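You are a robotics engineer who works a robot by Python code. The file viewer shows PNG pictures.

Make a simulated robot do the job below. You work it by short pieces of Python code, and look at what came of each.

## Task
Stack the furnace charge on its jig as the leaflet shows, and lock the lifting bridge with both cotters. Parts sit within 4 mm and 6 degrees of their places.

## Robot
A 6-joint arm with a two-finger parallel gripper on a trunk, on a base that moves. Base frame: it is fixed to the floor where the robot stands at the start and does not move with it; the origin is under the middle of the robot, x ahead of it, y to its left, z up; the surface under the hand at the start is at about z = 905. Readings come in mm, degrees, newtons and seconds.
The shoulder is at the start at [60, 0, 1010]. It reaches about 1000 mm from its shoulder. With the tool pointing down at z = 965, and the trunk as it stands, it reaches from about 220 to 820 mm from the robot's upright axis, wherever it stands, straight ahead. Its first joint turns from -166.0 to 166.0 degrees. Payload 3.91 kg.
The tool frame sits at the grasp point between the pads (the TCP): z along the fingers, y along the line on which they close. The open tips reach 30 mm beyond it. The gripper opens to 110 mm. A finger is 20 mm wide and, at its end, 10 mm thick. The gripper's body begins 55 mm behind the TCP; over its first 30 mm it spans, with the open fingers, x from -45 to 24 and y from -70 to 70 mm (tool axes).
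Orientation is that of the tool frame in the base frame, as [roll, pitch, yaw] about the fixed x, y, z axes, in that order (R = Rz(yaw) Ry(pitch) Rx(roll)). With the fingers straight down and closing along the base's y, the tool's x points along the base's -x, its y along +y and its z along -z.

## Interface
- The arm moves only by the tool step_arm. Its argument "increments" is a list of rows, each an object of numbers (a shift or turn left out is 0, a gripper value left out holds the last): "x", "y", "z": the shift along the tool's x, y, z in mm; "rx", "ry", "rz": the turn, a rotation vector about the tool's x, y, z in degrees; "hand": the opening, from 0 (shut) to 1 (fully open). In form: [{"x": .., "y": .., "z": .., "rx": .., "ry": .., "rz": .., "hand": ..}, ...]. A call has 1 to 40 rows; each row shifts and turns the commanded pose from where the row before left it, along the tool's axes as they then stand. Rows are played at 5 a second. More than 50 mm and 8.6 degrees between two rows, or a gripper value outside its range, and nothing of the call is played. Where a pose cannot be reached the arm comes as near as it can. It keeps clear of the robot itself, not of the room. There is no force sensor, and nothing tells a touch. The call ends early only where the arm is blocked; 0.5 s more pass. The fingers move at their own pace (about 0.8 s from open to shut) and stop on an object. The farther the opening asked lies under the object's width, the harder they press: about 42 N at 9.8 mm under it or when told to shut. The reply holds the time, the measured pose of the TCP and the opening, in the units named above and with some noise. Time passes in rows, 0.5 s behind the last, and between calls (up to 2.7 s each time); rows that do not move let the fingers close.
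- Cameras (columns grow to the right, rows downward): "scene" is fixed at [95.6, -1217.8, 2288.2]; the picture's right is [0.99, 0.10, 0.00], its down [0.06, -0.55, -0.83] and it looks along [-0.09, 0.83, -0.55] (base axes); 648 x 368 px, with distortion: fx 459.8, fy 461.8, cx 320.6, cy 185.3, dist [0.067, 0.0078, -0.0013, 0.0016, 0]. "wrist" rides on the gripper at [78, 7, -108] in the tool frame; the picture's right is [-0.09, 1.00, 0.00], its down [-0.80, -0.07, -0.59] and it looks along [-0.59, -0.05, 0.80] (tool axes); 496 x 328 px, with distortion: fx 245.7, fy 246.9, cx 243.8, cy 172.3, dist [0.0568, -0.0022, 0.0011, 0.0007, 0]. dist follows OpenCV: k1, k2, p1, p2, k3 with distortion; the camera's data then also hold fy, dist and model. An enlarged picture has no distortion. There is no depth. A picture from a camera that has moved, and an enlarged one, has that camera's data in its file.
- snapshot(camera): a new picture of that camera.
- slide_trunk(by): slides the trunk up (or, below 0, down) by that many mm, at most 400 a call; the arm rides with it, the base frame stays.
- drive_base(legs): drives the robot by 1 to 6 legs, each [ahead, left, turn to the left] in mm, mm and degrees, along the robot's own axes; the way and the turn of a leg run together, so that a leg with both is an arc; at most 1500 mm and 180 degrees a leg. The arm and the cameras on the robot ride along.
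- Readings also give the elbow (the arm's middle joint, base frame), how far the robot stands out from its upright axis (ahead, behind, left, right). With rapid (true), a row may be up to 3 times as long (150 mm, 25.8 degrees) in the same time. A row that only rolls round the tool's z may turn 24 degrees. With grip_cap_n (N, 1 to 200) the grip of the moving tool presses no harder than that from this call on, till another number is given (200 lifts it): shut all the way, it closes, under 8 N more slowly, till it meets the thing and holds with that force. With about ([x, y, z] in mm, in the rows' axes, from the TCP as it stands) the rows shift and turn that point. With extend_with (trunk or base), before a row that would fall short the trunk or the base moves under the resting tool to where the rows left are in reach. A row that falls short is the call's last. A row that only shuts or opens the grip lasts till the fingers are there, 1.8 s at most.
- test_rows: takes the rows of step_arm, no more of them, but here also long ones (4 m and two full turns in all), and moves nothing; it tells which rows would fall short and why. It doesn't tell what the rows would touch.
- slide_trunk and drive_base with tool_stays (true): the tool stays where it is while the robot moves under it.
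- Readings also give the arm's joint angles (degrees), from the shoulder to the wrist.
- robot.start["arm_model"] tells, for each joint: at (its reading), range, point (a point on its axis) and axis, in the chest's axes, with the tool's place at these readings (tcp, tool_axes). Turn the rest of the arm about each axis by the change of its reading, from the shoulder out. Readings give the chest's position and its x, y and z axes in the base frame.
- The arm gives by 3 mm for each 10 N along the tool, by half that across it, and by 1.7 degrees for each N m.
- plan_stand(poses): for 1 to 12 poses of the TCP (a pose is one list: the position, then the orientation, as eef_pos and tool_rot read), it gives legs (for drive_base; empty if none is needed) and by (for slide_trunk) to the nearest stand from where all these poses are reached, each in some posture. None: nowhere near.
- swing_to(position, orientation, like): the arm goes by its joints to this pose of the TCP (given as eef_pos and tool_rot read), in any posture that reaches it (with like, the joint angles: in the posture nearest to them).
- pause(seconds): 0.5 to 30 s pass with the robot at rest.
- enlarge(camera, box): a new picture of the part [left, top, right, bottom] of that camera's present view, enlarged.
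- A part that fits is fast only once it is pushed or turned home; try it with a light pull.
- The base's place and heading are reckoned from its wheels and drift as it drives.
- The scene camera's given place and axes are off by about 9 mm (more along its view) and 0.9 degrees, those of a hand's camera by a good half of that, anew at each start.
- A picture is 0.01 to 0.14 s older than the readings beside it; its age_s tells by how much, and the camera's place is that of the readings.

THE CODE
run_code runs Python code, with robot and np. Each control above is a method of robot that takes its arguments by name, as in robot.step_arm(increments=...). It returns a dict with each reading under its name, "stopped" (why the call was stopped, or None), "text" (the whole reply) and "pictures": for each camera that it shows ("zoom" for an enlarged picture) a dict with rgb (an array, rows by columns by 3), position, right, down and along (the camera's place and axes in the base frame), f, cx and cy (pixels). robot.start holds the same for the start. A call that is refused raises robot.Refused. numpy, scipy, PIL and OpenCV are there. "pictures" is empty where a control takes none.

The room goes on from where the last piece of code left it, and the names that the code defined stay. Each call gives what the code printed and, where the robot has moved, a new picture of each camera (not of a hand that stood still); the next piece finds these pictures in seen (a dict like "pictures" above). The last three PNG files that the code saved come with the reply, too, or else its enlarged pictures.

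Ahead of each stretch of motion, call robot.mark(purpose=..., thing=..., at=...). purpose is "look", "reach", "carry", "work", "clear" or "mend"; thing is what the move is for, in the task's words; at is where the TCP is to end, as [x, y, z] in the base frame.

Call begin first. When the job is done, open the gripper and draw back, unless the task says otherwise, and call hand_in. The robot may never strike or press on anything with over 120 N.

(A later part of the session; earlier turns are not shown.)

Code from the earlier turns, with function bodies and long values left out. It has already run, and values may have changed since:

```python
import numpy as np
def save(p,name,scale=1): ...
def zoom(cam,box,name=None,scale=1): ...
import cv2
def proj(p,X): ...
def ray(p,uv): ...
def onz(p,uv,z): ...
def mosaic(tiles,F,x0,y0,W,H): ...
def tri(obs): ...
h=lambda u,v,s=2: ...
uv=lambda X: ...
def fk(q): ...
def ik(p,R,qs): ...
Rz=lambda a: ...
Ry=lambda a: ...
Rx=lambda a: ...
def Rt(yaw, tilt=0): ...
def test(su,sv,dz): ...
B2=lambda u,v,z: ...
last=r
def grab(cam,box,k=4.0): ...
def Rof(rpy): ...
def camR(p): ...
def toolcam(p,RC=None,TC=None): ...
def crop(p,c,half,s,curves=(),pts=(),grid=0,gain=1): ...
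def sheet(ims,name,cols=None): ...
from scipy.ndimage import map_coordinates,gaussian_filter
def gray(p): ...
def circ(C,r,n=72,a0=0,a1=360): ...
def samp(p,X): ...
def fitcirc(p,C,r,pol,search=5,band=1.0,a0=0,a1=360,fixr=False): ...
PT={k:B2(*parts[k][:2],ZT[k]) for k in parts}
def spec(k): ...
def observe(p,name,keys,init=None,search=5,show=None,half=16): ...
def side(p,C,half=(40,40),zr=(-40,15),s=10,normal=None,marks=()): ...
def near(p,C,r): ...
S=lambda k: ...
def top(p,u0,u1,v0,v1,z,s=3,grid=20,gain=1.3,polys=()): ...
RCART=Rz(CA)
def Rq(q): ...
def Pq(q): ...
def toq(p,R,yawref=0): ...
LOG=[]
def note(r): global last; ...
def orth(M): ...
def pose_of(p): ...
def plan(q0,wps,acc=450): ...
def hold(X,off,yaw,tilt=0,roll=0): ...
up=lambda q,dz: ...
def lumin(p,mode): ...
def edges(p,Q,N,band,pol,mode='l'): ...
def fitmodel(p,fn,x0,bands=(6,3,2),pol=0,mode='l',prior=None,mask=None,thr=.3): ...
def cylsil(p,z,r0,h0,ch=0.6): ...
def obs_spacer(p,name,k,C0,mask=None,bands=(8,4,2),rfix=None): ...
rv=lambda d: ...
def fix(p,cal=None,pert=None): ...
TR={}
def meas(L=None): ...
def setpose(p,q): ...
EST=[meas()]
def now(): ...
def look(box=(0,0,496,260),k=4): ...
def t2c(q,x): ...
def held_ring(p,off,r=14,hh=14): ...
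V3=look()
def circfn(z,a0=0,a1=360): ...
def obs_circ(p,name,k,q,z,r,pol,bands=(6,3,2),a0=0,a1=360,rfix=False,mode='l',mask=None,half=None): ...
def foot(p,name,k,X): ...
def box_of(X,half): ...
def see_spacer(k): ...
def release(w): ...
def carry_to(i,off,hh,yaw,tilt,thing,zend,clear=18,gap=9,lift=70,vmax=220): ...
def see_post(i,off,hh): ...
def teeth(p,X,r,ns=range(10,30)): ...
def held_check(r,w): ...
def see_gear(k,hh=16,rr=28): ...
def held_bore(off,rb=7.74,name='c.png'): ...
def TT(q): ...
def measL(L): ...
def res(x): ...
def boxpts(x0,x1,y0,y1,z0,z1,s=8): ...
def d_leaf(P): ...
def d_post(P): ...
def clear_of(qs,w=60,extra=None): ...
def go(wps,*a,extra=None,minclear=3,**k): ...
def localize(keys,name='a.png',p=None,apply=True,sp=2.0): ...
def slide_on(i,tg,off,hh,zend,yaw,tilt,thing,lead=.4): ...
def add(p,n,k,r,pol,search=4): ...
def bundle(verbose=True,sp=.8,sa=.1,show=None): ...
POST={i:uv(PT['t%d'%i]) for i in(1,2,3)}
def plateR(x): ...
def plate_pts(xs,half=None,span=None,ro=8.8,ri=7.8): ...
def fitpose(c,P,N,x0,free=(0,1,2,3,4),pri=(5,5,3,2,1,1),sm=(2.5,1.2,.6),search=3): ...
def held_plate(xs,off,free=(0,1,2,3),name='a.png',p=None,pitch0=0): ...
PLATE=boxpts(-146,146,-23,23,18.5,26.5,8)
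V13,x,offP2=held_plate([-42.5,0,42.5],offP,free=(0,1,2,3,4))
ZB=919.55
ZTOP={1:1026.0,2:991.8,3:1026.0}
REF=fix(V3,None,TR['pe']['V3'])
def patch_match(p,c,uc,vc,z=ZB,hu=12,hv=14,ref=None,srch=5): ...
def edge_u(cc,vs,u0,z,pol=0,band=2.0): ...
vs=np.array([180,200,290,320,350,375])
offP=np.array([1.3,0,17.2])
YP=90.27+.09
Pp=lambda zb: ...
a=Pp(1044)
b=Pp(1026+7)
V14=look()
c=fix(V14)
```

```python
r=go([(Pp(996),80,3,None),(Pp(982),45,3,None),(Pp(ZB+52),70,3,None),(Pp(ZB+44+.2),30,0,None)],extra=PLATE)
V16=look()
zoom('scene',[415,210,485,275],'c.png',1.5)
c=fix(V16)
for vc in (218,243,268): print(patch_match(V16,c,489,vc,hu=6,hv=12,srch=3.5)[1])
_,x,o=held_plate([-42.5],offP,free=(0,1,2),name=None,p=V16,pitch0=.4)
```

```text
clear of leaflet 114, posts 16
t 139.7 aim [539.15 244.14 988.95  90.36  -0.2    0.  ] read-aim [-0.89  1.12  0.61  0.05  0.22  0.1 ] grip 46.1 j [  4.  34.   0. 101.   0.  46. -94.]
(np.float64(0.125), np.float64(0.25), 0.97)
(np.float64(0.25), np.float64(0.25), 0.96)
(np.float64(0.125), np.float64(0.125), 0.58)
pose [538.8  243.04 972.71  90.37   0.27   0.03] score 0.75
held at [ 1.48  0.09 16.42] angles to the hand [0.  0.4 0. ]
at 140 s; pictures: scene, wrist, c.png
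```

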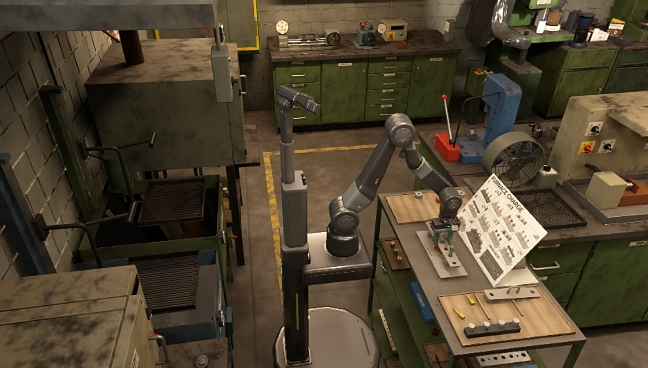

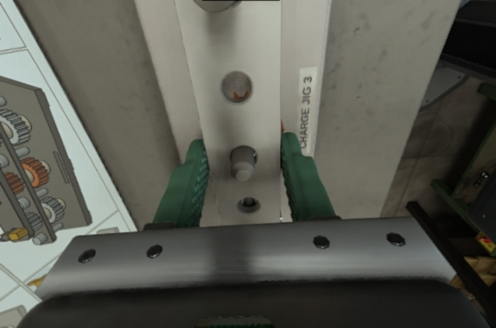

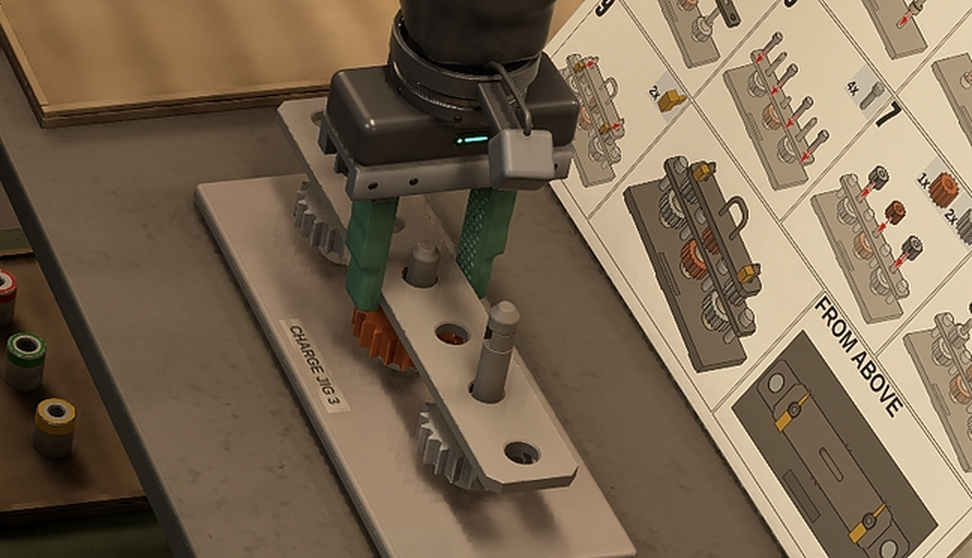

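```python
q=now()
robot.mark(purpose='clear',thing='holed plate',at=list(Pq(up(q,80))))
release(58)
OFFN=np.array([0,0,20.0])
YN=45
def see_pin(k):
    p=look(box_of(uv(PT[k]),30),6);c=fix(p)
    C,r_,e,fr=fitcirc(c,PT[k],9.9,-1,5,.7)
    x,e,fr,Q=fitmodel(c,circfn(PT[k][2]),[C[0],C[1],9.9],(4,2),pol=-1)
    C=np.array([x[0],x[1],PT[k][2]]);Cs=c['position']+(C-c['position'])*RPIN/x[2]
    with np.printoptions(precision=2): print(k,'on plane',uv(C),'by size',uv(Cs),'map',uv(PT[k]),'r %.2f e %.2f fr %.2f'%(x[2],e,fr))
    sheet([crop(p,proj(c,C)-[0,50],250,1,pts=Q[::3])],'a.png')
    return uv(.5*(C+Cs))
RPIN=9.92
gN=hold(uv(PT['p1']),OFFN,YN,0)
robot.mark(purpose='reach',thing='first pin',at=list(Pq(gN)))
w1=up(q,88);w2=up(gN,95);w2[1]+=40;w2[3]+=4
r=go([(w1,200,28,None),(w2,220,65,38),(up(gN,24),120,0,None)])
X=see_pin('p1')
V17=look();save(V17,'b.png',.6)
SJ=grab('scene',[405,205,480,290],6);save(SJ,'c.png',1.2)
```

```text
clear of leaflet 109, posts 22
t 144.4 aim [ 480.48 -180.91 1004.86   45.      0.      0.  ] read-aim [-1.35  1.36  0.05  0.21  0.11 -0.13] grip 38.1 j [ 50.  53.   0.  60.  -0.  67. -95.]
p1 on plane [ 480.45 -179.27  960.86] by size [ 479.73 -179.88  962.54] map [ 480.48 -180.91  960.86] r 10.03 e 0.25 fr 0.93
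at 144 s; pictures: scene, wrist, a.png, b.png, c.png
```

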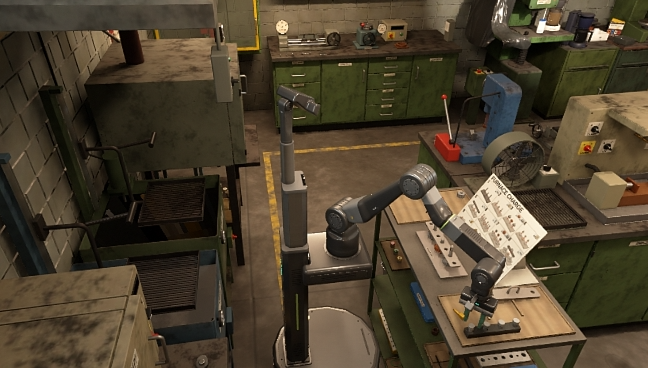

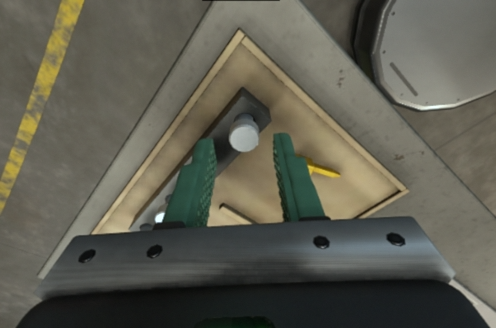

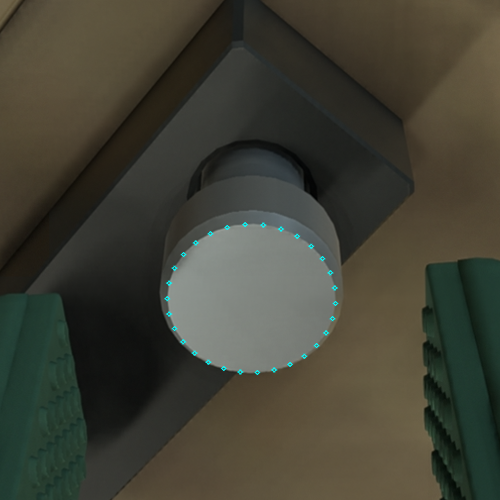

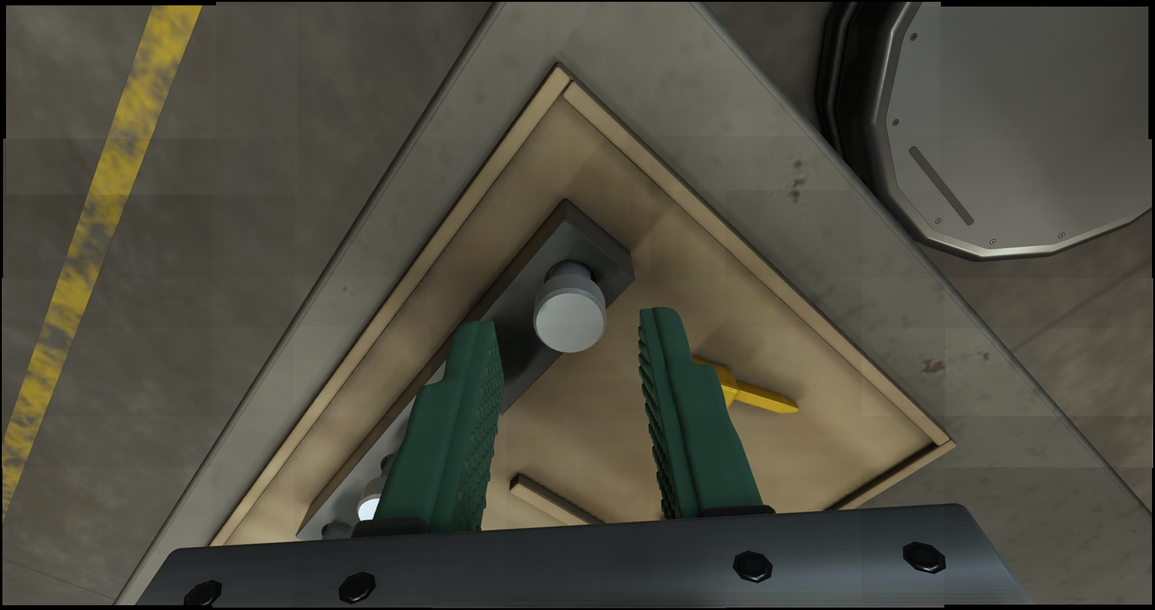

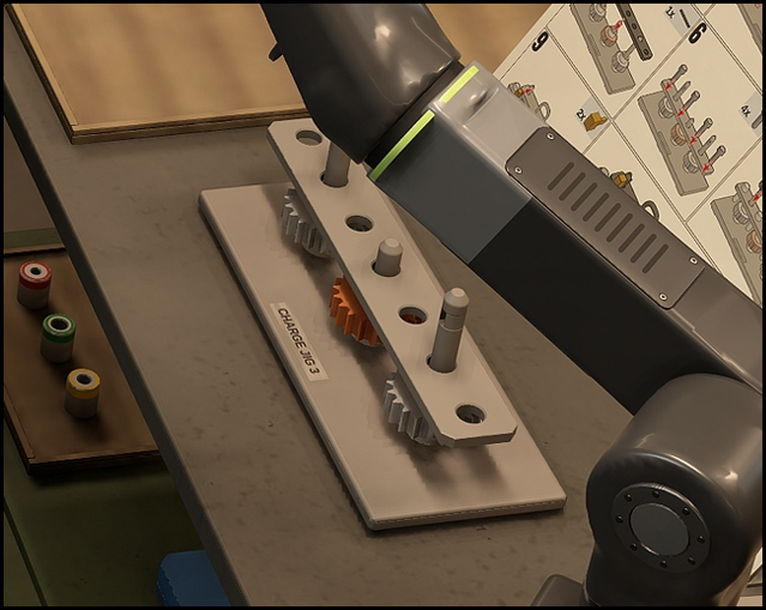

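```python
RPIN=9.98;ZPL=972.0
dJ=(POST[1]-POST[3])[:2]/np.linalg.norm((POST[1]-POST[3])[:2])
HOLE={j:np.r_[POST[2][:2]+dJ*s,ZPL] for j,s in zip((1,2,3,4),(127.5,42.5,-42.5,-127.5))};print(HOLE)
PINL=49;YQ=82
def pin_over(X,j,thing):
    gN=hold(X,OFFN,YN,0)
    r=go([(gN,60,0,None)],post=[{'hand':0}])
    assert 18.5<r['grip_width']<23
    q=now();hov=hold(HOLE[j]+[0,0,PINL+16],OFFN,YQ,0);zf=1026+PINL+20+16
    robot.mark(purpose='carry',thing=thing,at=list(Pq(up(hov,-53))))
    PIN=boxpts(-8,8,-8,8,30,70,5)
    w=[(up(q,36),70,3,None)]
    if j<4:
        w+=[(up(q,125),200,60,None),(np.r_[q[0]+(hov[0]-q[0])*.75,90,zf,YN+(YQ-YN)*.6,0,0],220,50,None),(np.r_[hov[0],hov[1]-3,zf+4,YQ,0,0],220,22,None),(hov,120,0,None)]
    else:
        w+=[(up(q,100),200,50,None),(hov+[5,-25,28,-3,0,0],220,30,None),(hov,120,0,None)]
    qs=plan(q,w)[1];qq=np.concatenate([np.linspace(a,b,5) for a,b in zip(qs,qs[1:])])
    dp=min(d_post(q_[:3]+PIN@(RCART.T@Rq(q_)).T) for q_ in qq);print('pin to posts %.0f'%dp);assert dp>10
    return go(w,minclear=10)
r=pin_over(X,1,'first pin')
V18=look();save(V18,'b.png',.6)
G=look((200,70,290,190),6);save(G,'a.png',1.2)
SJ=grab('scene',[405,195,470,250],6);save(SJ,'c.png',1.3)
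```

```text
{1: array([538.6, 370.4, 972. ]), 2: array([539. , 285.4, 972. ]), 3: array([539.4, 200.4, 972. ]), 4: array([539.8, 115.4, 972. ])}
clear of leaflet 272, posts 277
t 146.0 aim [ 480.09 -179.57  981.7    45.      0.      0.  ] read-aim [-0.32  1.09 -1.15 -0.32  0.12  0.11] grip 20.8 j [ 49.  54.   0.  61.  -0.  64. -94.]
pin to posts 16
clear of leaflet 158, posts 25
t 151.4 aim [ 538.6  370.4 1057.    82.     0.     0. ] read-aim [ 1.69  0.76  0.18 -0.06 -0.11  0.02] grip 20.8 j [-13.  26.   0.  98.   0.  56. -69.]
at 151 s; pictures: scene, wrist, b.png, a.png, c.png
```

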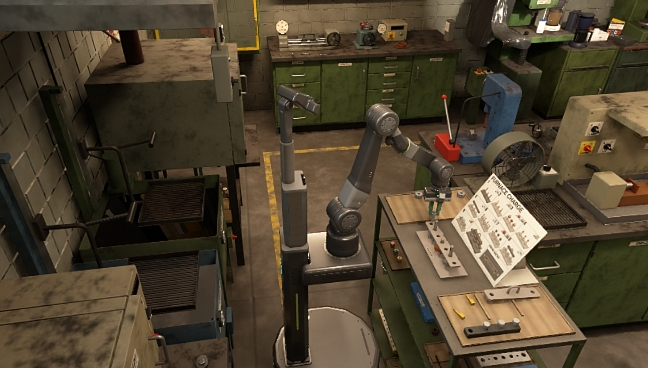

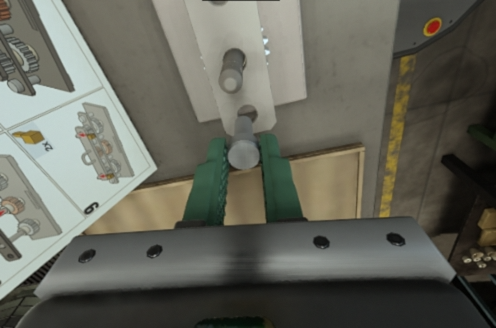

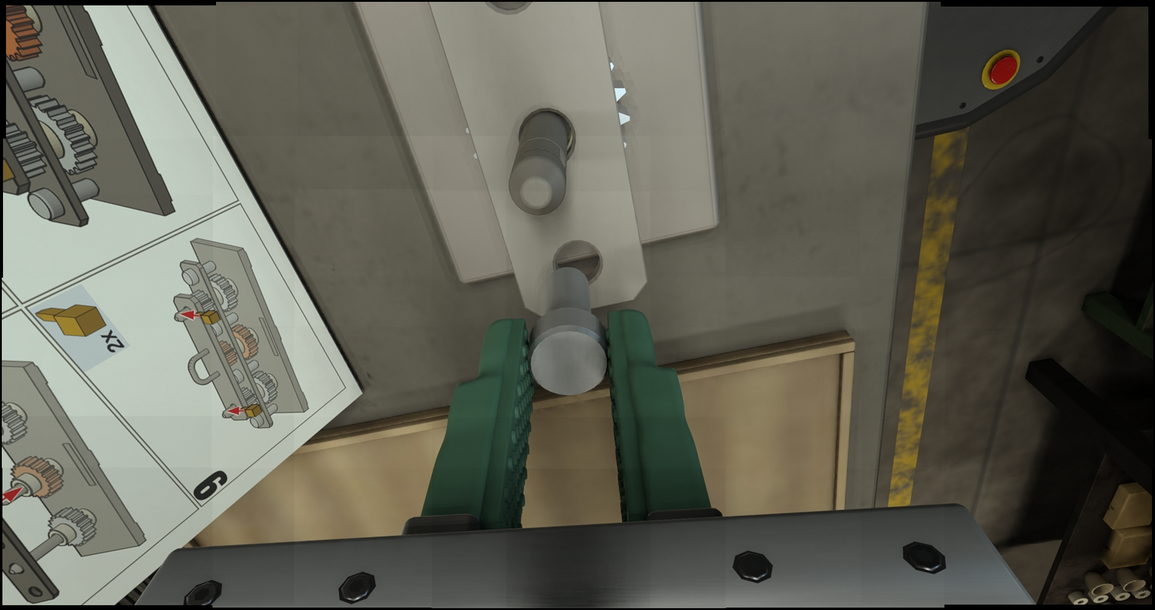

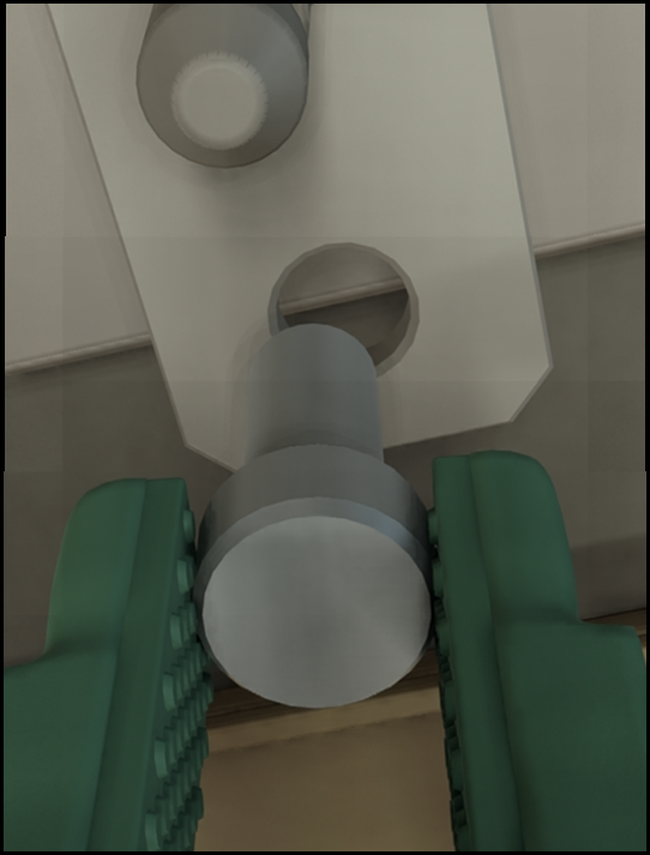

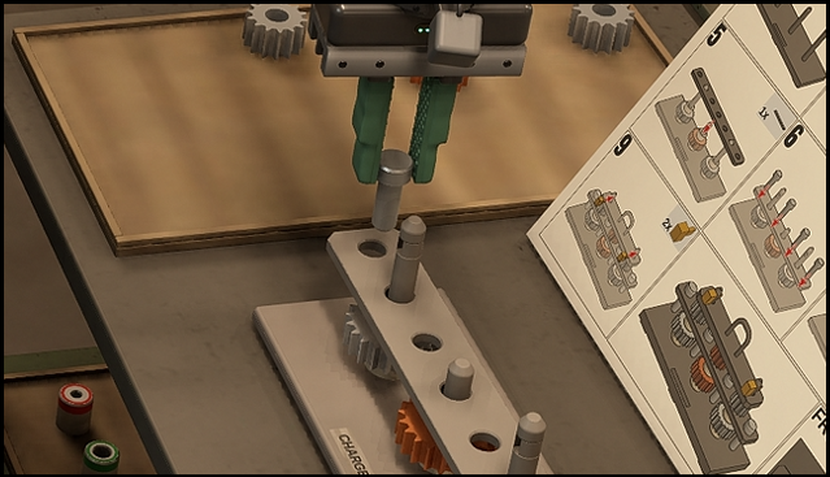

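```python
def held_pin(p,show=True):
    c=fix(p);q=p['q'];C0=RCART@t2c(q,OFFN)
    C,r_,e,fr=fitcirc(c,C0,RPIN,-1,3,.5)
    x,e,fr,Q=fitmodel(c,circfn(C0[2]),[C[0],C[1],RPIN],(4,2),pol=-1)
    C=np.array([x[0],x[1],C0[2]]);C=c['position']+(C-c['position'])*(1+(RPIN/x[2]-1)*.7)
    o=Rq(q).T@(C-Pq(q))
    with np.printoptions(precision=2): print('head at',o,'r %.2f e %.2f fr %.2f'%(x[2],e,fr))
    return o,C,Q
def hole_seen(p,j,a0=0,a1=360):
    c=fix(p);P_,N_=plate_pts([0]);d=RCART.T@(c['position'])-HOLE[j];d=d[:2]/np.linalg.norm(d[:2])
    keep=N_[:,:2]@d>-.45
    x,Q=fitpose(c,P_[keep],N_[keep],np.r_[HOLE[j],0,0,0],free=(0,1),search=4.5,pri=(6,6,3,1,1,1))
    return x[:3],Q
o,C,Q1=held_pin(G);c=fix(G)
Hx,Q2=hole_seen(G,1)
C1,_=obs_circ(G,None,'t1',(219/1.2,100/1.2),ZTOP[1],3.75,-1)
aa=np.degrees(np.arctan2(*(c['position']-C)[[1,0]]))
for L in (42,44,46):
    x,e,fr,Q3=fitmodel(c,circfn(C[2]-L,int(aa-70),int(aa+70)),[C[0],C[1],7],(10,4,2),pol=0);print(L,(uv(np.r_[x[:2],0])-uv(C))[:2].round(2).tolist(),round(x[2],2),e,fr)
print('pin',uv(C),'hole',Hx)
sheet([crop(G,proj(c,C-[0,0,35]),230,1.5,pts=np.vstack([Q1[::3],Q2[::2],Q3[::2]]),gain=1.3),side(fix(SJ),near(fix(SJ),C,7),(20,20),(-60,15),9)],'a.png')
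```

```text
head at [ 0.52  0.01 19.38] r 10.05 e 0.30 fr 0.88
pose [536.73 371.83 972.     0.     0.     0.  ] score 0.56
None t1 [ 537.89  328.83 1026.  ] r 3.80 e 0.26 fr 0.83
42 [0.05, -1.91] 6.78 0.05504906364348078 0.7428571428571429
44 [0.27, -0.97] 6.86 0.05528467468553988 0.7428571428571429
46 [0.5, -0.02] 6.94 0.05536468028533561 0.7428571428571429
pin [ 539.5  370.4 1037.7] hole [536.7 371.8 972. ]
at 151 s; pictures: a.png
```

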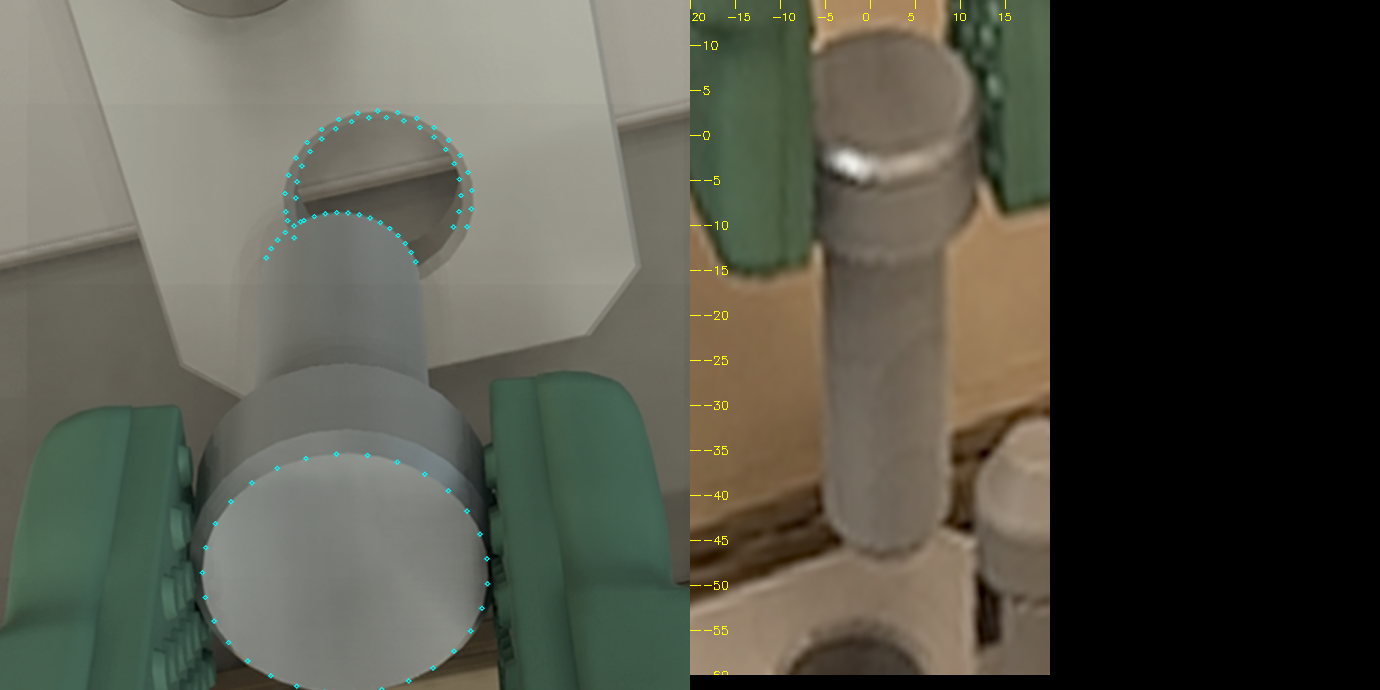

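```python
offN=o+[0,-.2,0]
Pn=lambda H,z:hold([H[0],H[1],z],offN,YQ,0)
r=go([(Pn(Hx,ZPL+PINL+4),50,0,None)])
G=look((200,70,290,190),6);c=fix(G)
o,C,Q1=held_pin(G)
C1,_=obs_circ(G,None,'t1',proj(c,B2(537.9,328.8,1026)),ZTOP[1],3.75,-1,bands=(14,6,3))
P_,N_=plate_pts([0]);keep=N_[:,1]<-.1
x,Q2=fitpose(c,P_[keep],N_[keep],np.r_[Hx,0,0,0],free=(0,1),search=2,pri=(3,3,3,1,1,1))
print('pin',uv(C),'hole',x[:3])
sheet([crop(G,proj(c,C-[0,0,35]),230,1.3,pts=np.vstack([Q1[::3],Q2[::2]]),gain=1.3)],'a.png')
```

```text
clear of leaflet 153, posts 26
t 152.2 aim [ 536.62  372.37 1044.38   82.      0.      0.  ] read-aim [-0.83 -1.76  0.98 -0.1  -0.16 -0.05] grip 20.8 j [-13.  27.   0. 100.   0.  54. -69.]
head at [ 0.54  0.02 19.32] r 10.05 e 0.27 fr 0.88
None t1 [ 539.29  329.48 1026.  ] r 3.78 e 0.24 fr 0.80
pose [538.25 372.38 972.     0.     0.     0.  ] score 0.46
pin [ 536.3  371.3 1025.4] hole [538.3 372.4 972. ]
at 152 s; pictures: scene, wrist, a.png
```

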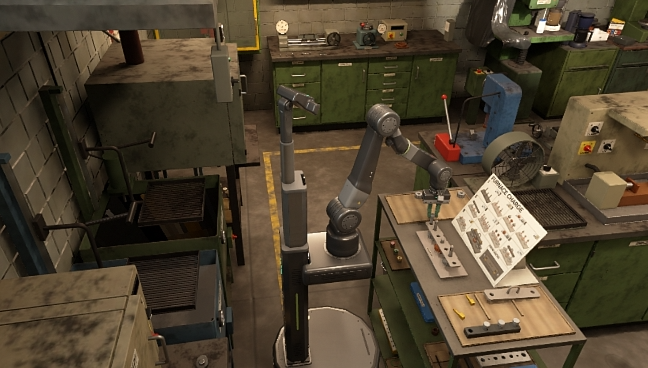

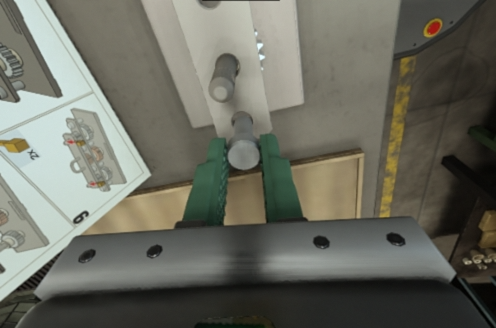

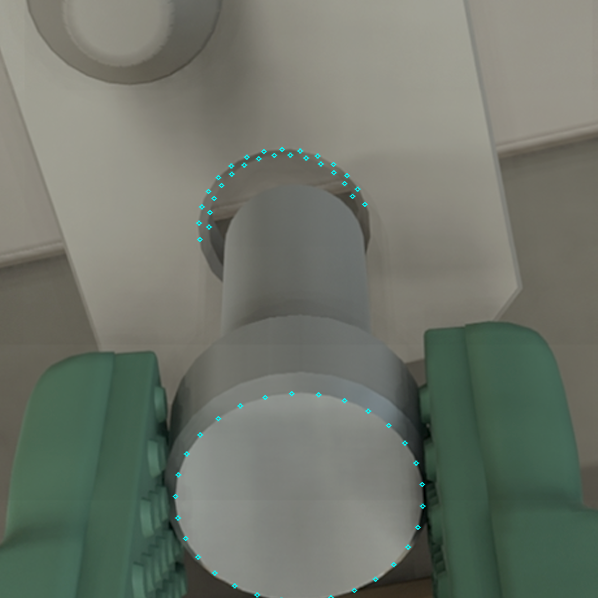

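```python
G2_=look((200,70,290,190),6);c=fix(G2_)
C1,_=obs_circ(G2_,None,'t1',proj(c,B2(539.3,329.5,1026)),ZTOP[1],3.75,-1,bands=(14,6,3))
s=robot.snapshot(camera='wrist')['pictures']['wrist'];print(s['position'],LOG[-1]['cp'],s.get('age_s'))
for a,b in zip(LOG[-4:],LOG[-3:]): print(b['q'],b['t'])
print(last['text'])
```

```text
None t1 [ 539.29  329.48 1026.  ] r 3.78 e 0.25 fr 0.81
[ 419.2  421.8 1153.1] [ 419.2  421.8 1153.1] 0.025
[ 49.4  54.4   0.   61.3  -0.1  64.1 -94. ] 146.0
[-13.1  25.9   0.   98.2   0.2  55.6 -68.8] 151.4
[-13.3  26.6   0.   99.7   0.2  53.5 -68.6] 152.2
clock: 152.2
eef_pos: [416.7, 501.6, 1045.3]
tool_rot: [-180.0, 0.1, -82.5]
grip_width: 20.8
joint angles: [-13.3, 26.6, 0.0, 99.7, 0.2, 53.5, -68.6]
elbow: [155.1, 431.2, 1503.6]
joints allow a turn about the tool's z of: [240.0, -100.0]
trunk travel left (down, up): [-513.0, 27.0]
robot x, y, heading: [-34.3, 343.8, 15.8]
stands out: [532.0, 280.0, 280.0, 280.0]
chest position: [-29.5, 343.8, 1098.1]
chest axes: [[0.963, 0.2696, -0.0009], [-0.2696, 0.963, -0.0002], [0.0008, 0.0005, 1.0]]
at 152 s; pictures: 838_zoom.png, 839_zoom.png, 840_zoom.png
```

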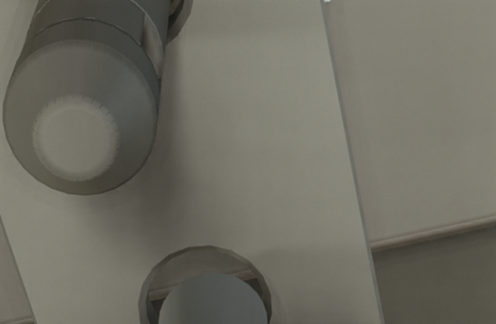

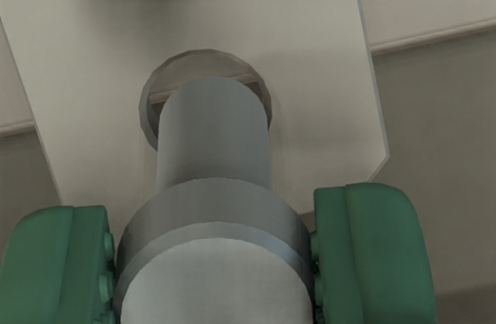

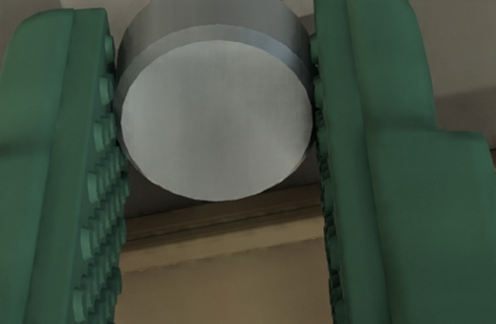

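```python
Hx=x[:3]+[-.3,-.2,0]
r=go([(Pn(Hx,ZPL+PINL+1.5),15,1,None),(Pn(Hx,ZPL+PINL-9),25,0,None)])
G=look((200,70,290,190),6);c=fix(G)
o,C,Q1=held_pin(G)
sheet([crop(G,proj(c,C-[0,0,25]),230,1.1,gain=1.3)],'a.png')
zoom('scene',[415,205,455,240],'c.png',1)
```

```text
clear of leaflet 146, posts 26
t 153.3 aim [ 537.84  372.71 1031.38   82.      0.      0.  ] read-aim [-0.49 -0.68 -0.53 -0.09 -0.16 -0.04] grip 20.8 j [-13.  28.   0. 100.   0.  51. -69.]
head at [ 0.55  0.02 19.31] r 10.06 e 0.25 fr 0.89
at 153 s; pictures: scene, wrist, a.png, c.png
```

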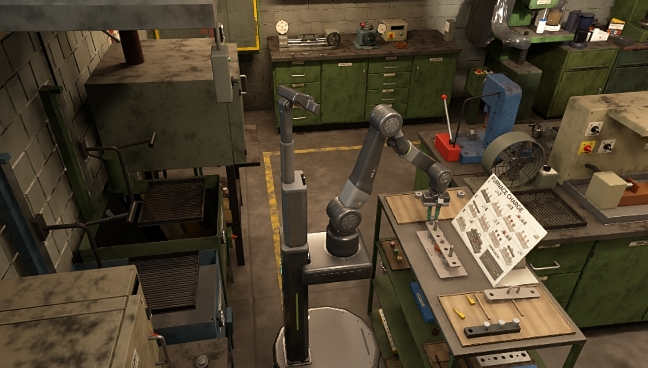

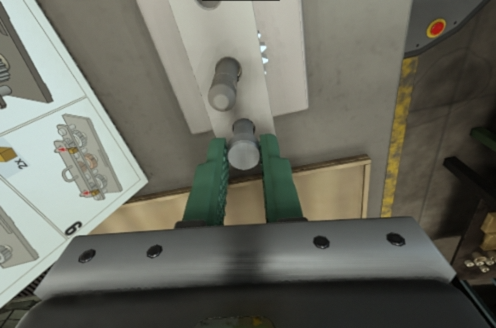

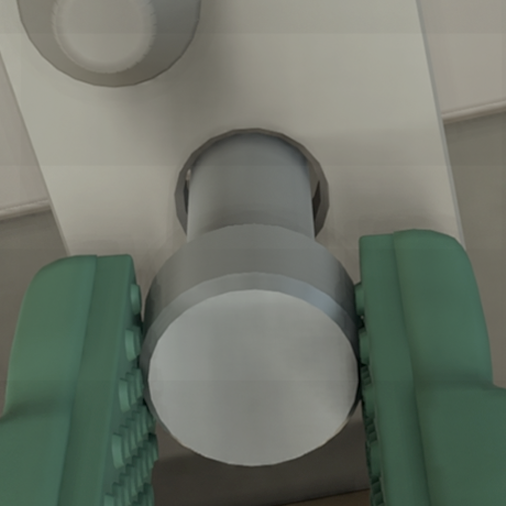

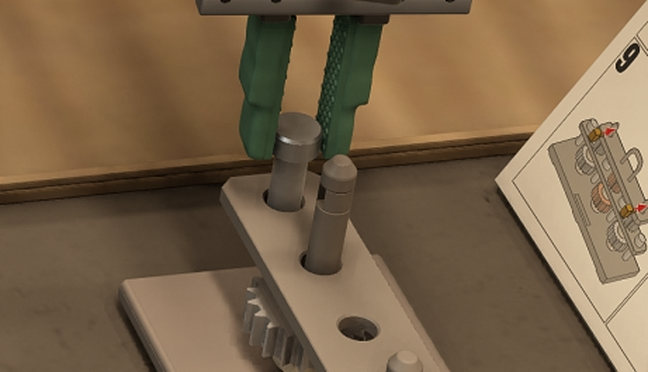

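```python
def pin_down_and_next(H,thing,nxt,nthing,first=True):
    r=go([(Pn(H,ZPL+18),60,2,None),(Pn(H,ZPL+12.3),25,0,None)])
    held_check(r,20.8);q=now()
    robot.mark(purpose='clear',thing=thing,at=list(Pq(up(q,70))))
    release(36)
    if nxt is None: return
    gN=hold(uv(PT[nxt]),OFFN,YN,0)
    robot.mark(purpose='reach',thing=nthing,at=list(Pq(gN)))
    w1=up(q,84);w2=up(gN,92);w2[1]+=40;w2[3]+=4
    r=go([(w1,200,24,None),(w2,220,65,None),(up(gN,24),120,0,None)],minclear=8)
    return see_pin(nxt)
X=pin_down_and_next(Hx,'first pin','p2','second pin')
zoom('scene',[405,205,480,270],'c.png',1)
```

```text
clear of leaflet 132, posts 27
t 154.6 aim [ 537.84  372.71 1003.68   82.      0.      0.  ] read-aim [ 0.94 -0.1   1.36 -0.12 -0.08  0.02] grip 20.8 j [-14.  31.   0. 102.   0.  47. -68.]
clear of leaflet 126, posts 26
t 160.2 aim [ 535.6  -180.71 1004.86   45.      0.      0.  ] read-aim [-0.16  1.21  1.65  0.29 -0.13 -0.2 ] grip 35.7 j [ 46.  57.   0.  52.   0.  71. -91.]
p2 on plane [ 534.07 -178.94  960.86] by size [ 534.   -179.    961.04] map [ 535.6  -180.71  960.86] r 9.99 e 0.25 fr 0.94
at 160 s; pictures: scene, wrist, a.png, c.png
```

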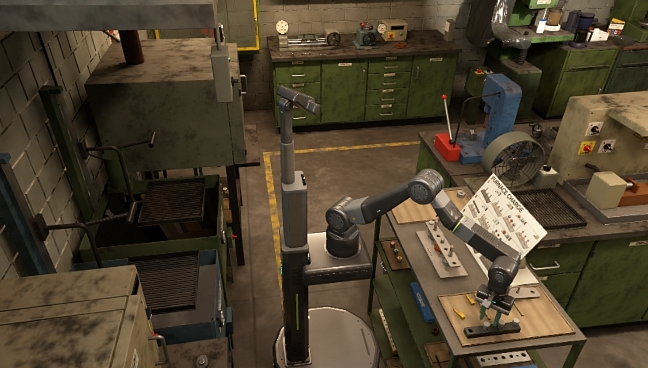

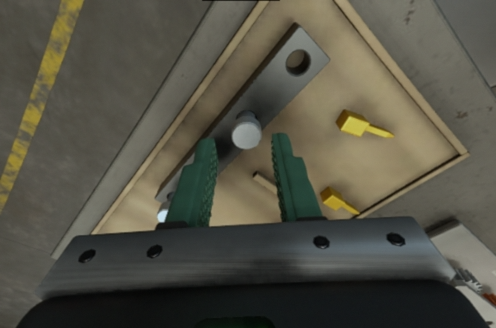

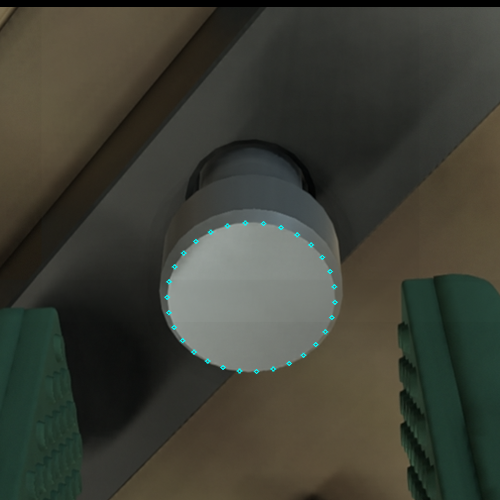

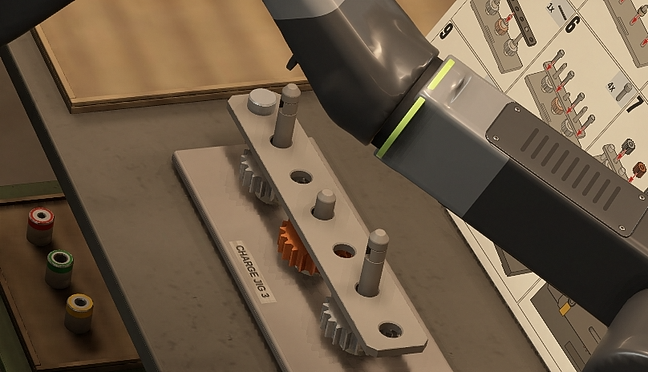

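```python
V19=look()
def pin_over(X,j,thing,gap=7):
    gN=hold(X,OFFN,YN,0)
    r=go([(gN,60,0,None)],post=[{'hand':0}])
    assert 18.5<r['grip_width']<23
    q=now();hov=hold(HOLE[j]+[0,0,PINL+gap],OFFN,YQ,0);zf=1026+PINL+20+16
    robot.mark(purpose='carry',thing=thing,at=list(Pq(up(hov,-37-gap))))
    PIN=boxpts(-8,8,-8,8,30,70,5)
    w=[(up(q,36),70,3,None)]
    if j<4:
        w+=[(up(q,125),200,60,None),(np.r_[q[0]+(hov[0]-q[0])*.75,80,zf,YN+(YQ-YN)*.6,0,0],220,50,None),(np.r_[hov[0],hov[1]-2,zf+4,YQ,0,0],220,22,None),(hov,120,0,None)]
    else:
        w+=[(up(q,90),200,50,None),(hov+[1,-6,42,-1,0,0],220,30,None),(hov,100,0,None)]
    qs=plan(q,w)[1];qq=np.concatenate([np.linspace(a,b,5) for a,b in zip(qs,qs[1:])])
    dp=min(d_post(q_[:3]+PIN@(RCART.T@Rq(q_)).T) for q_ in qq);print('pin to posts %.0f'%dp);assert dp>10
    return go(w,minclear=10)
def pin_measure(j):
    global offN
    G=look((200,70,290,190),6);c=fix(G)
    o,C,Q1=held_pin(G)
    aa=np.degrees(np.arctan2(*(c['position']-C)[[1,0]]))
    x3,e,fr,Q3=fitmodel(c,circfn(C[2]-46,int(aa-60),int(aa+60)),[C[0],C[1],6.95],(8,4,2),pol=0,prior=lambda y:[(y[2]-6.95)*50])
    P_,N_=plate_pts([0]);keep=N_[:,1]<.1
    x,Q2=fitpose(c,P_[keep],N_[keep],np.r_[HOLE[j]+[-.5,.5,0],0,0,0],free=(0,1),search=4,pri=(5,5,3,1,1,1))
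    with np.printoptions(precision=2): print('pin',uv(C),'end - head',(uv(np.r_[x3[:2],0])-uv(C))[:2],'hole',x[:3],'off by',(x[:3]-uv(C))[:2])
    sheet([crop(G,proj(c,C-[0,0,35]),230,1.2,pts=np.vstack([Q1[::3],Q2[::2],Q3[::3]]),gain=1.3)],'a.png')
    offN=o+[0,-.2,0]
    return x[:3]
r=pin_over(X,2,'second pin')
Hx=pin_measure(2)
```

```text
clear of leaflet 237, posts 263
t 161.8 aim [ 534.04 -178.97  980.95   45.      0.      0.  ] read-aim [ 0.05 -0.76  1.29 -0.28 -0.12  0.  ] grip 20.6 j [ 46.  58.   0.  53.   0.  68. -91.]
pin to posts 16
clear of leaflet 153, posts 25
t 166.8 aim [ 539.   285.4 1048.    82.     0.     0. ] read-aim [ 0.56  0.93 -2.22 -0.17  0.05 -0.01] grip 20.6 j [ -2.  27.   0.  99.  -0.  54. -80.]
head at [-0.76 -0.03 20.18] r 9.96 e 0.17 fr 0.79
pose [537.96 287.39 972.     0.     0.     0.  ] score 0.49
pin [ 539.48  286.69 1026.49] end - head [ 0.14 -0.14] hole [537.96 287.39 972.  ] off by [-1.52  0.7 ]
at 167 s; pictures: scene, wrist, a.png
```

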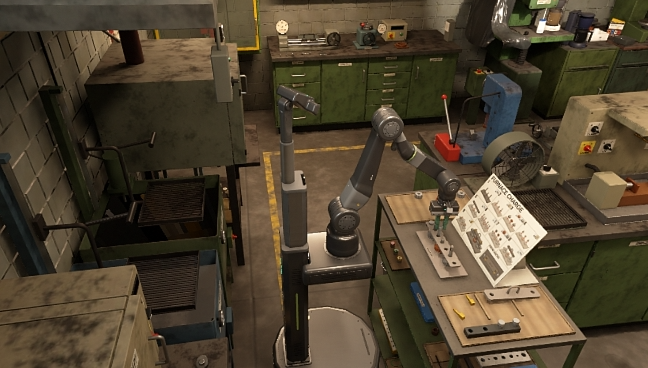

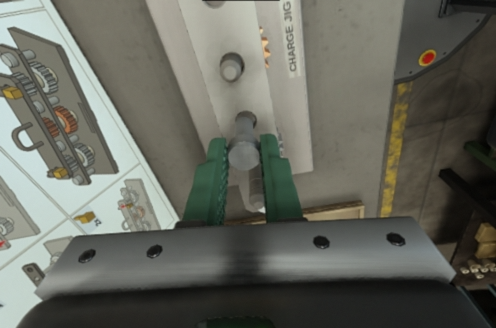

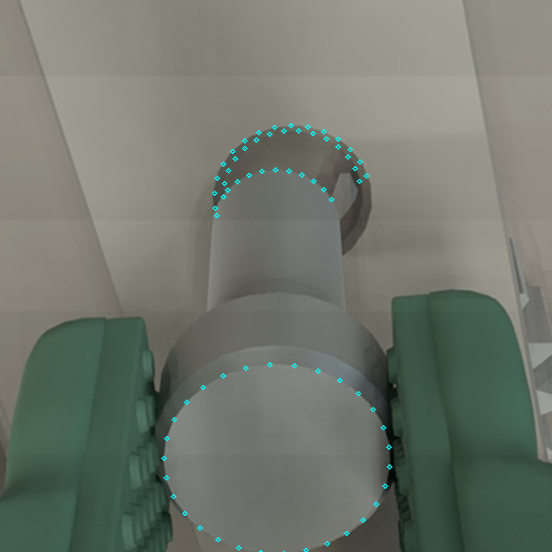

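```python
def pin_in(H,thing,nxt,nthing):
    o0=offN+[0,.2,0]
    r=go([(Pn(H,ZPL+PINL+1.5),25,1,None),(Pn(H,ZPL+PINL-9),25,0,None)])
    G=look((200,70,290,190),6);o,C,Q1=held_pin(G)
    sheet([crop(G,proj(fix(G),C-[0,0,25]),200,.9,gain=1.3)],'b.png')
    assert np.linalg.norm(o-o0)<1 and meas()[2]-LOG[-1]['aim'][2]<2.8
    return pin_down_and_next(H,thing,nxt,nthing)
X=pin_in(Hx+[.1,-.4,0],'second pin','p3','third pin')
zoom('scene',[405,205,480,270],'c.png',1)
```

```text
clear of leaflet 146, posts 25
t 167.9 aim [ 537.72  286.27 1032.18   82.      0.      0.  ] read-aim [-0.56 -0.46 -0.98  0.32  0.08  0.12] grip 20.6 j [ -2.  29.   0. 100.  -0.  52. -81.]
head at [-0.76 -0.03 20.19] r 9.96 e 0.12 fr 0.83
clear of leaflet 132, posts 25
t 169.1 aim [ 537.72  286.27 1004.48   82.      0.      0.  ] read-aim [-1.09 -0.04 -1.4   0.31  0.1   0.03] grip 20.6 j [ -2.  32.   0. 101.  -0.  47. -81.]
clear of leaflet 127, posts 27
t 174.4 aim [ 590.71 -180.38 1004.86   45.      0.      0.  ] read-aim [-0.11 -0.26  0.68  0.12  0.04  0.04] grip 35.6 j [ 43.  62.   0.  42.  -0.  76. -88.]
p3 on plane [ 590.06 -178.24  960.86] by size [ 589.76 -178.5   961.57] map [ 590.71 -180.38  960.86] r 10.03 e 0.23 fr 0.91
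at 174 s; pictures: scene, wrist, b.png, a.png, c.png
```

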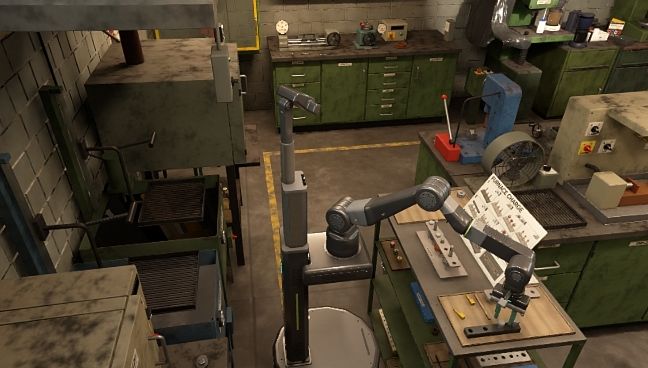

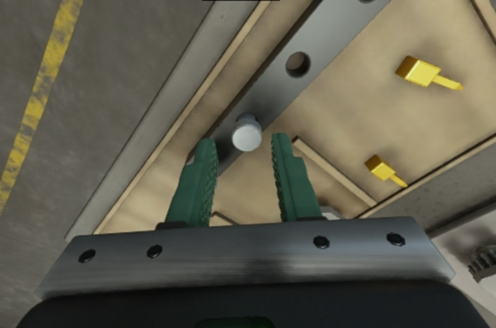

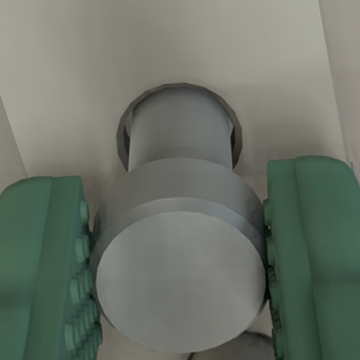

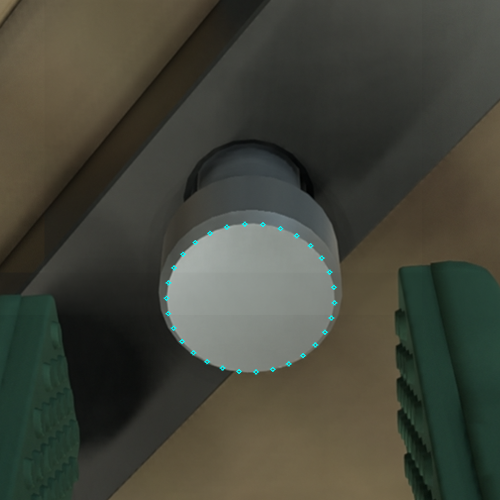

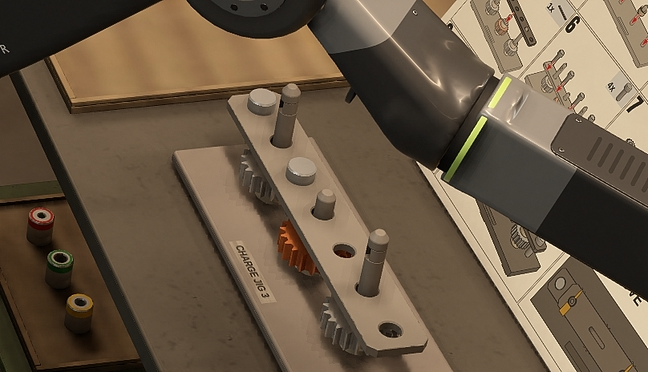

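```python
V20=look()
r=pin_over(X,3,'third pin')
Hx=pin_measure(3)
```

```text
clear of leaflet 204, posts 261
t 176.3 aim [ 589.91 -178.37  981.21   45.      0.      0.  ] read-aim [-0.9  -1.47 -0.4  -0.4   0.01  0.17] grip 20.8 j [ 43.  63.   0.  43.   0.  74. -87.]
pin to posts 17
clear of leaflet 153, posts 25
t 180.7 aim [ 539.41  200.4  1048.     82.      0.      0.  ] read-aim [ 1.13 -0.54  1.38 -0.26  0.19 -0.1 ] grip 20.8 j [ 10.  29.   0.  95.  -0.  56. -91.]
head at [-0.28 -0.1  19.67] r 10.02 e 0.19 fr 0.78
pose [538.06 201.64 972.     0.     0.     0.  ] score 0.59
pin [ 540.24  200.3  1029.16] end - head [-0.21 -0.07] hole [538.06 201.64 972.  ] off by [-2.19  1.34]
at 181 s; pictures: scene, wrist, a.png
```

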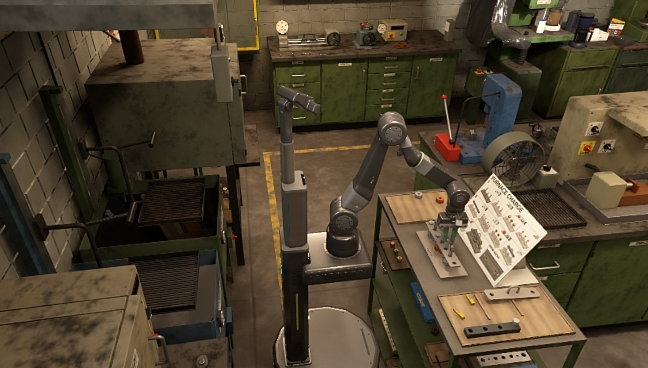

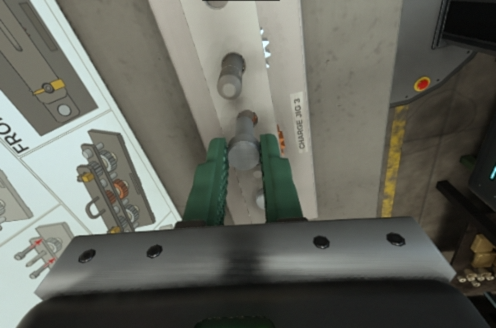

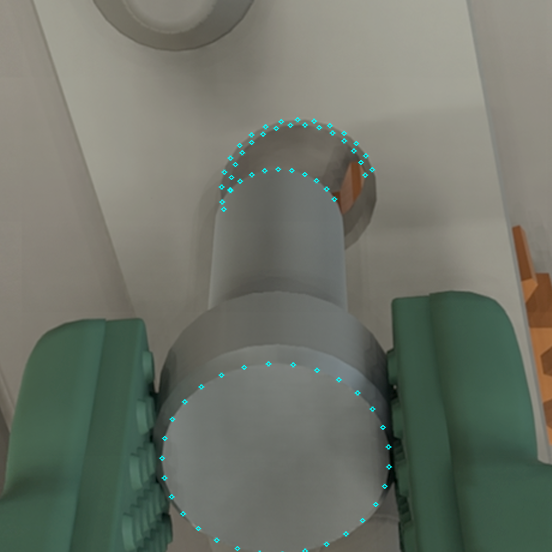

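```python
X=pin_in(Hx+[.6,0,0],'third pin','p4','fourth pin')
zoom('scene',[405,205,480,270],'c.png',1)
```

```text
clear of leaflet 145, posts 25
t 182.0 aim [ 538.32  201.4  1031.67   82.      0.      0.  ] read-aim [-0.74  0.33 -1.89  0.27  0.22  0.03] grip 20.8 j [ 10.  30.   0.  97.  -0.  53. -92.]
head at [-0.27 -0.1  19.64] r 10.02 e 0.19 fr 0.76
clear of leaflet 132, posts 25
t 183.0 aim [ 538.32  201.4  1003.97   82.      0.      0.  ] read-aim [ 0.06  1.44 -0.9   0.3  -0.26  0.06] grip 20.8 j [ 10.  33.   0.  98.   0.  49. -92.]
clear of leaflet 113, posts 26
t 188.0 aim [ 645.68 -180.13 1004.86   45.      0.      0.  ] read-aim [ 1.3  -1.29  0.7   0.01 -0.23 -0.01] grip 35.8 j [ 40.  68.   0.  28.   0.  83. -85.]
p4 on plane [ 644.75 -178.42  960.86] by size [ 644.19 -178.92  962.21] map [ 645.68 -180.13  960.86] r 10.07 e 0.16 fr 0.99
at 188 s; pictures: scene, wrist, b.png, a.png, c.png
```

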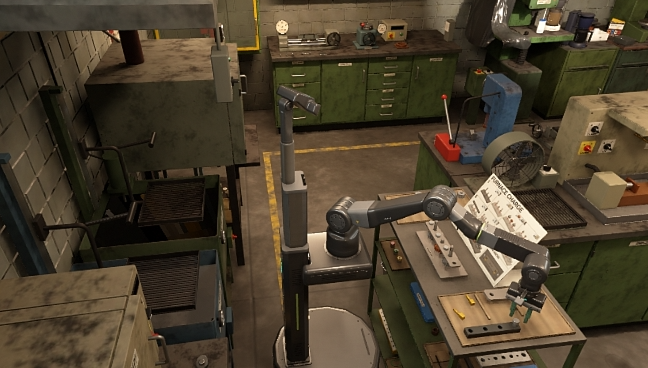

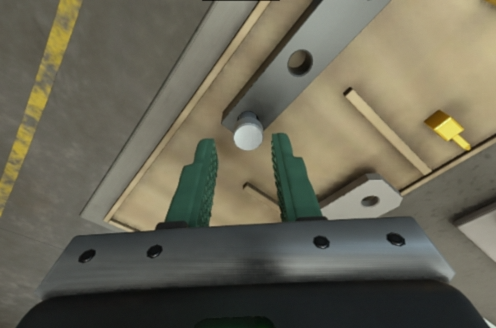

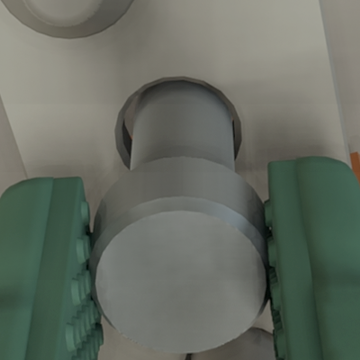

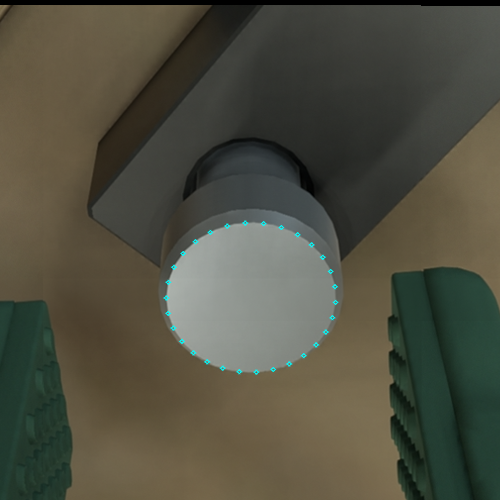

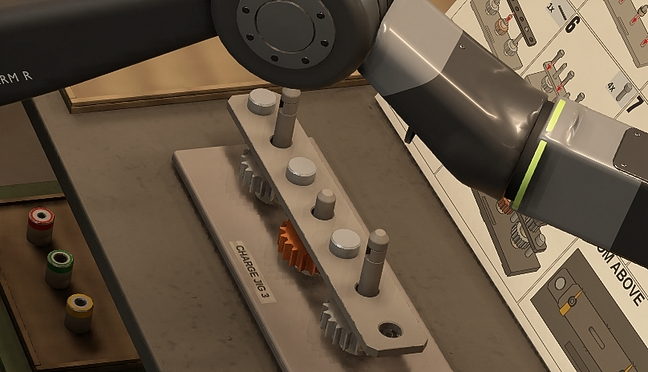

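```python
V21=look()
r=pin_over(X,4,'fourth pin')
Hx=pin_measure(4)
```

```text
clear of leaflet 175, posts 270
t 189.7 aim [ 644.47 -178.67  981.54   45.      0.      0.  ] read-aim [ 0.42 -0.3   0.27  0.01 -0.3   0.04] grip 20.5 j [ 40.  69.   0.  31.   0.  80. -85.]
pin to posts 27
clear of leaflet 136, posts 25
t 193.9 aim [ 539.82  115.4  1048.     82.      0.      0.  ] read-aim [-1.42  1.28 -1.61 -0.21  0.25  0.11] grip 20.5 j [  20.   32.    0.   90.   -0.   58. -102.]
head at [-0.46 -0.04 19.87] r 9.99 e 0.20 fr 0.69
pose [540.   115.92 972.     0.     0.     0.  ] score 0.47
pin [ 539.04  116.57 1027.16] end - head [ 0.11 -0.41] hole [540.   115.92 972.  ] off by [ 0.96 -0.65]
at 194 s; pictures: scene, wrist, a.png
```

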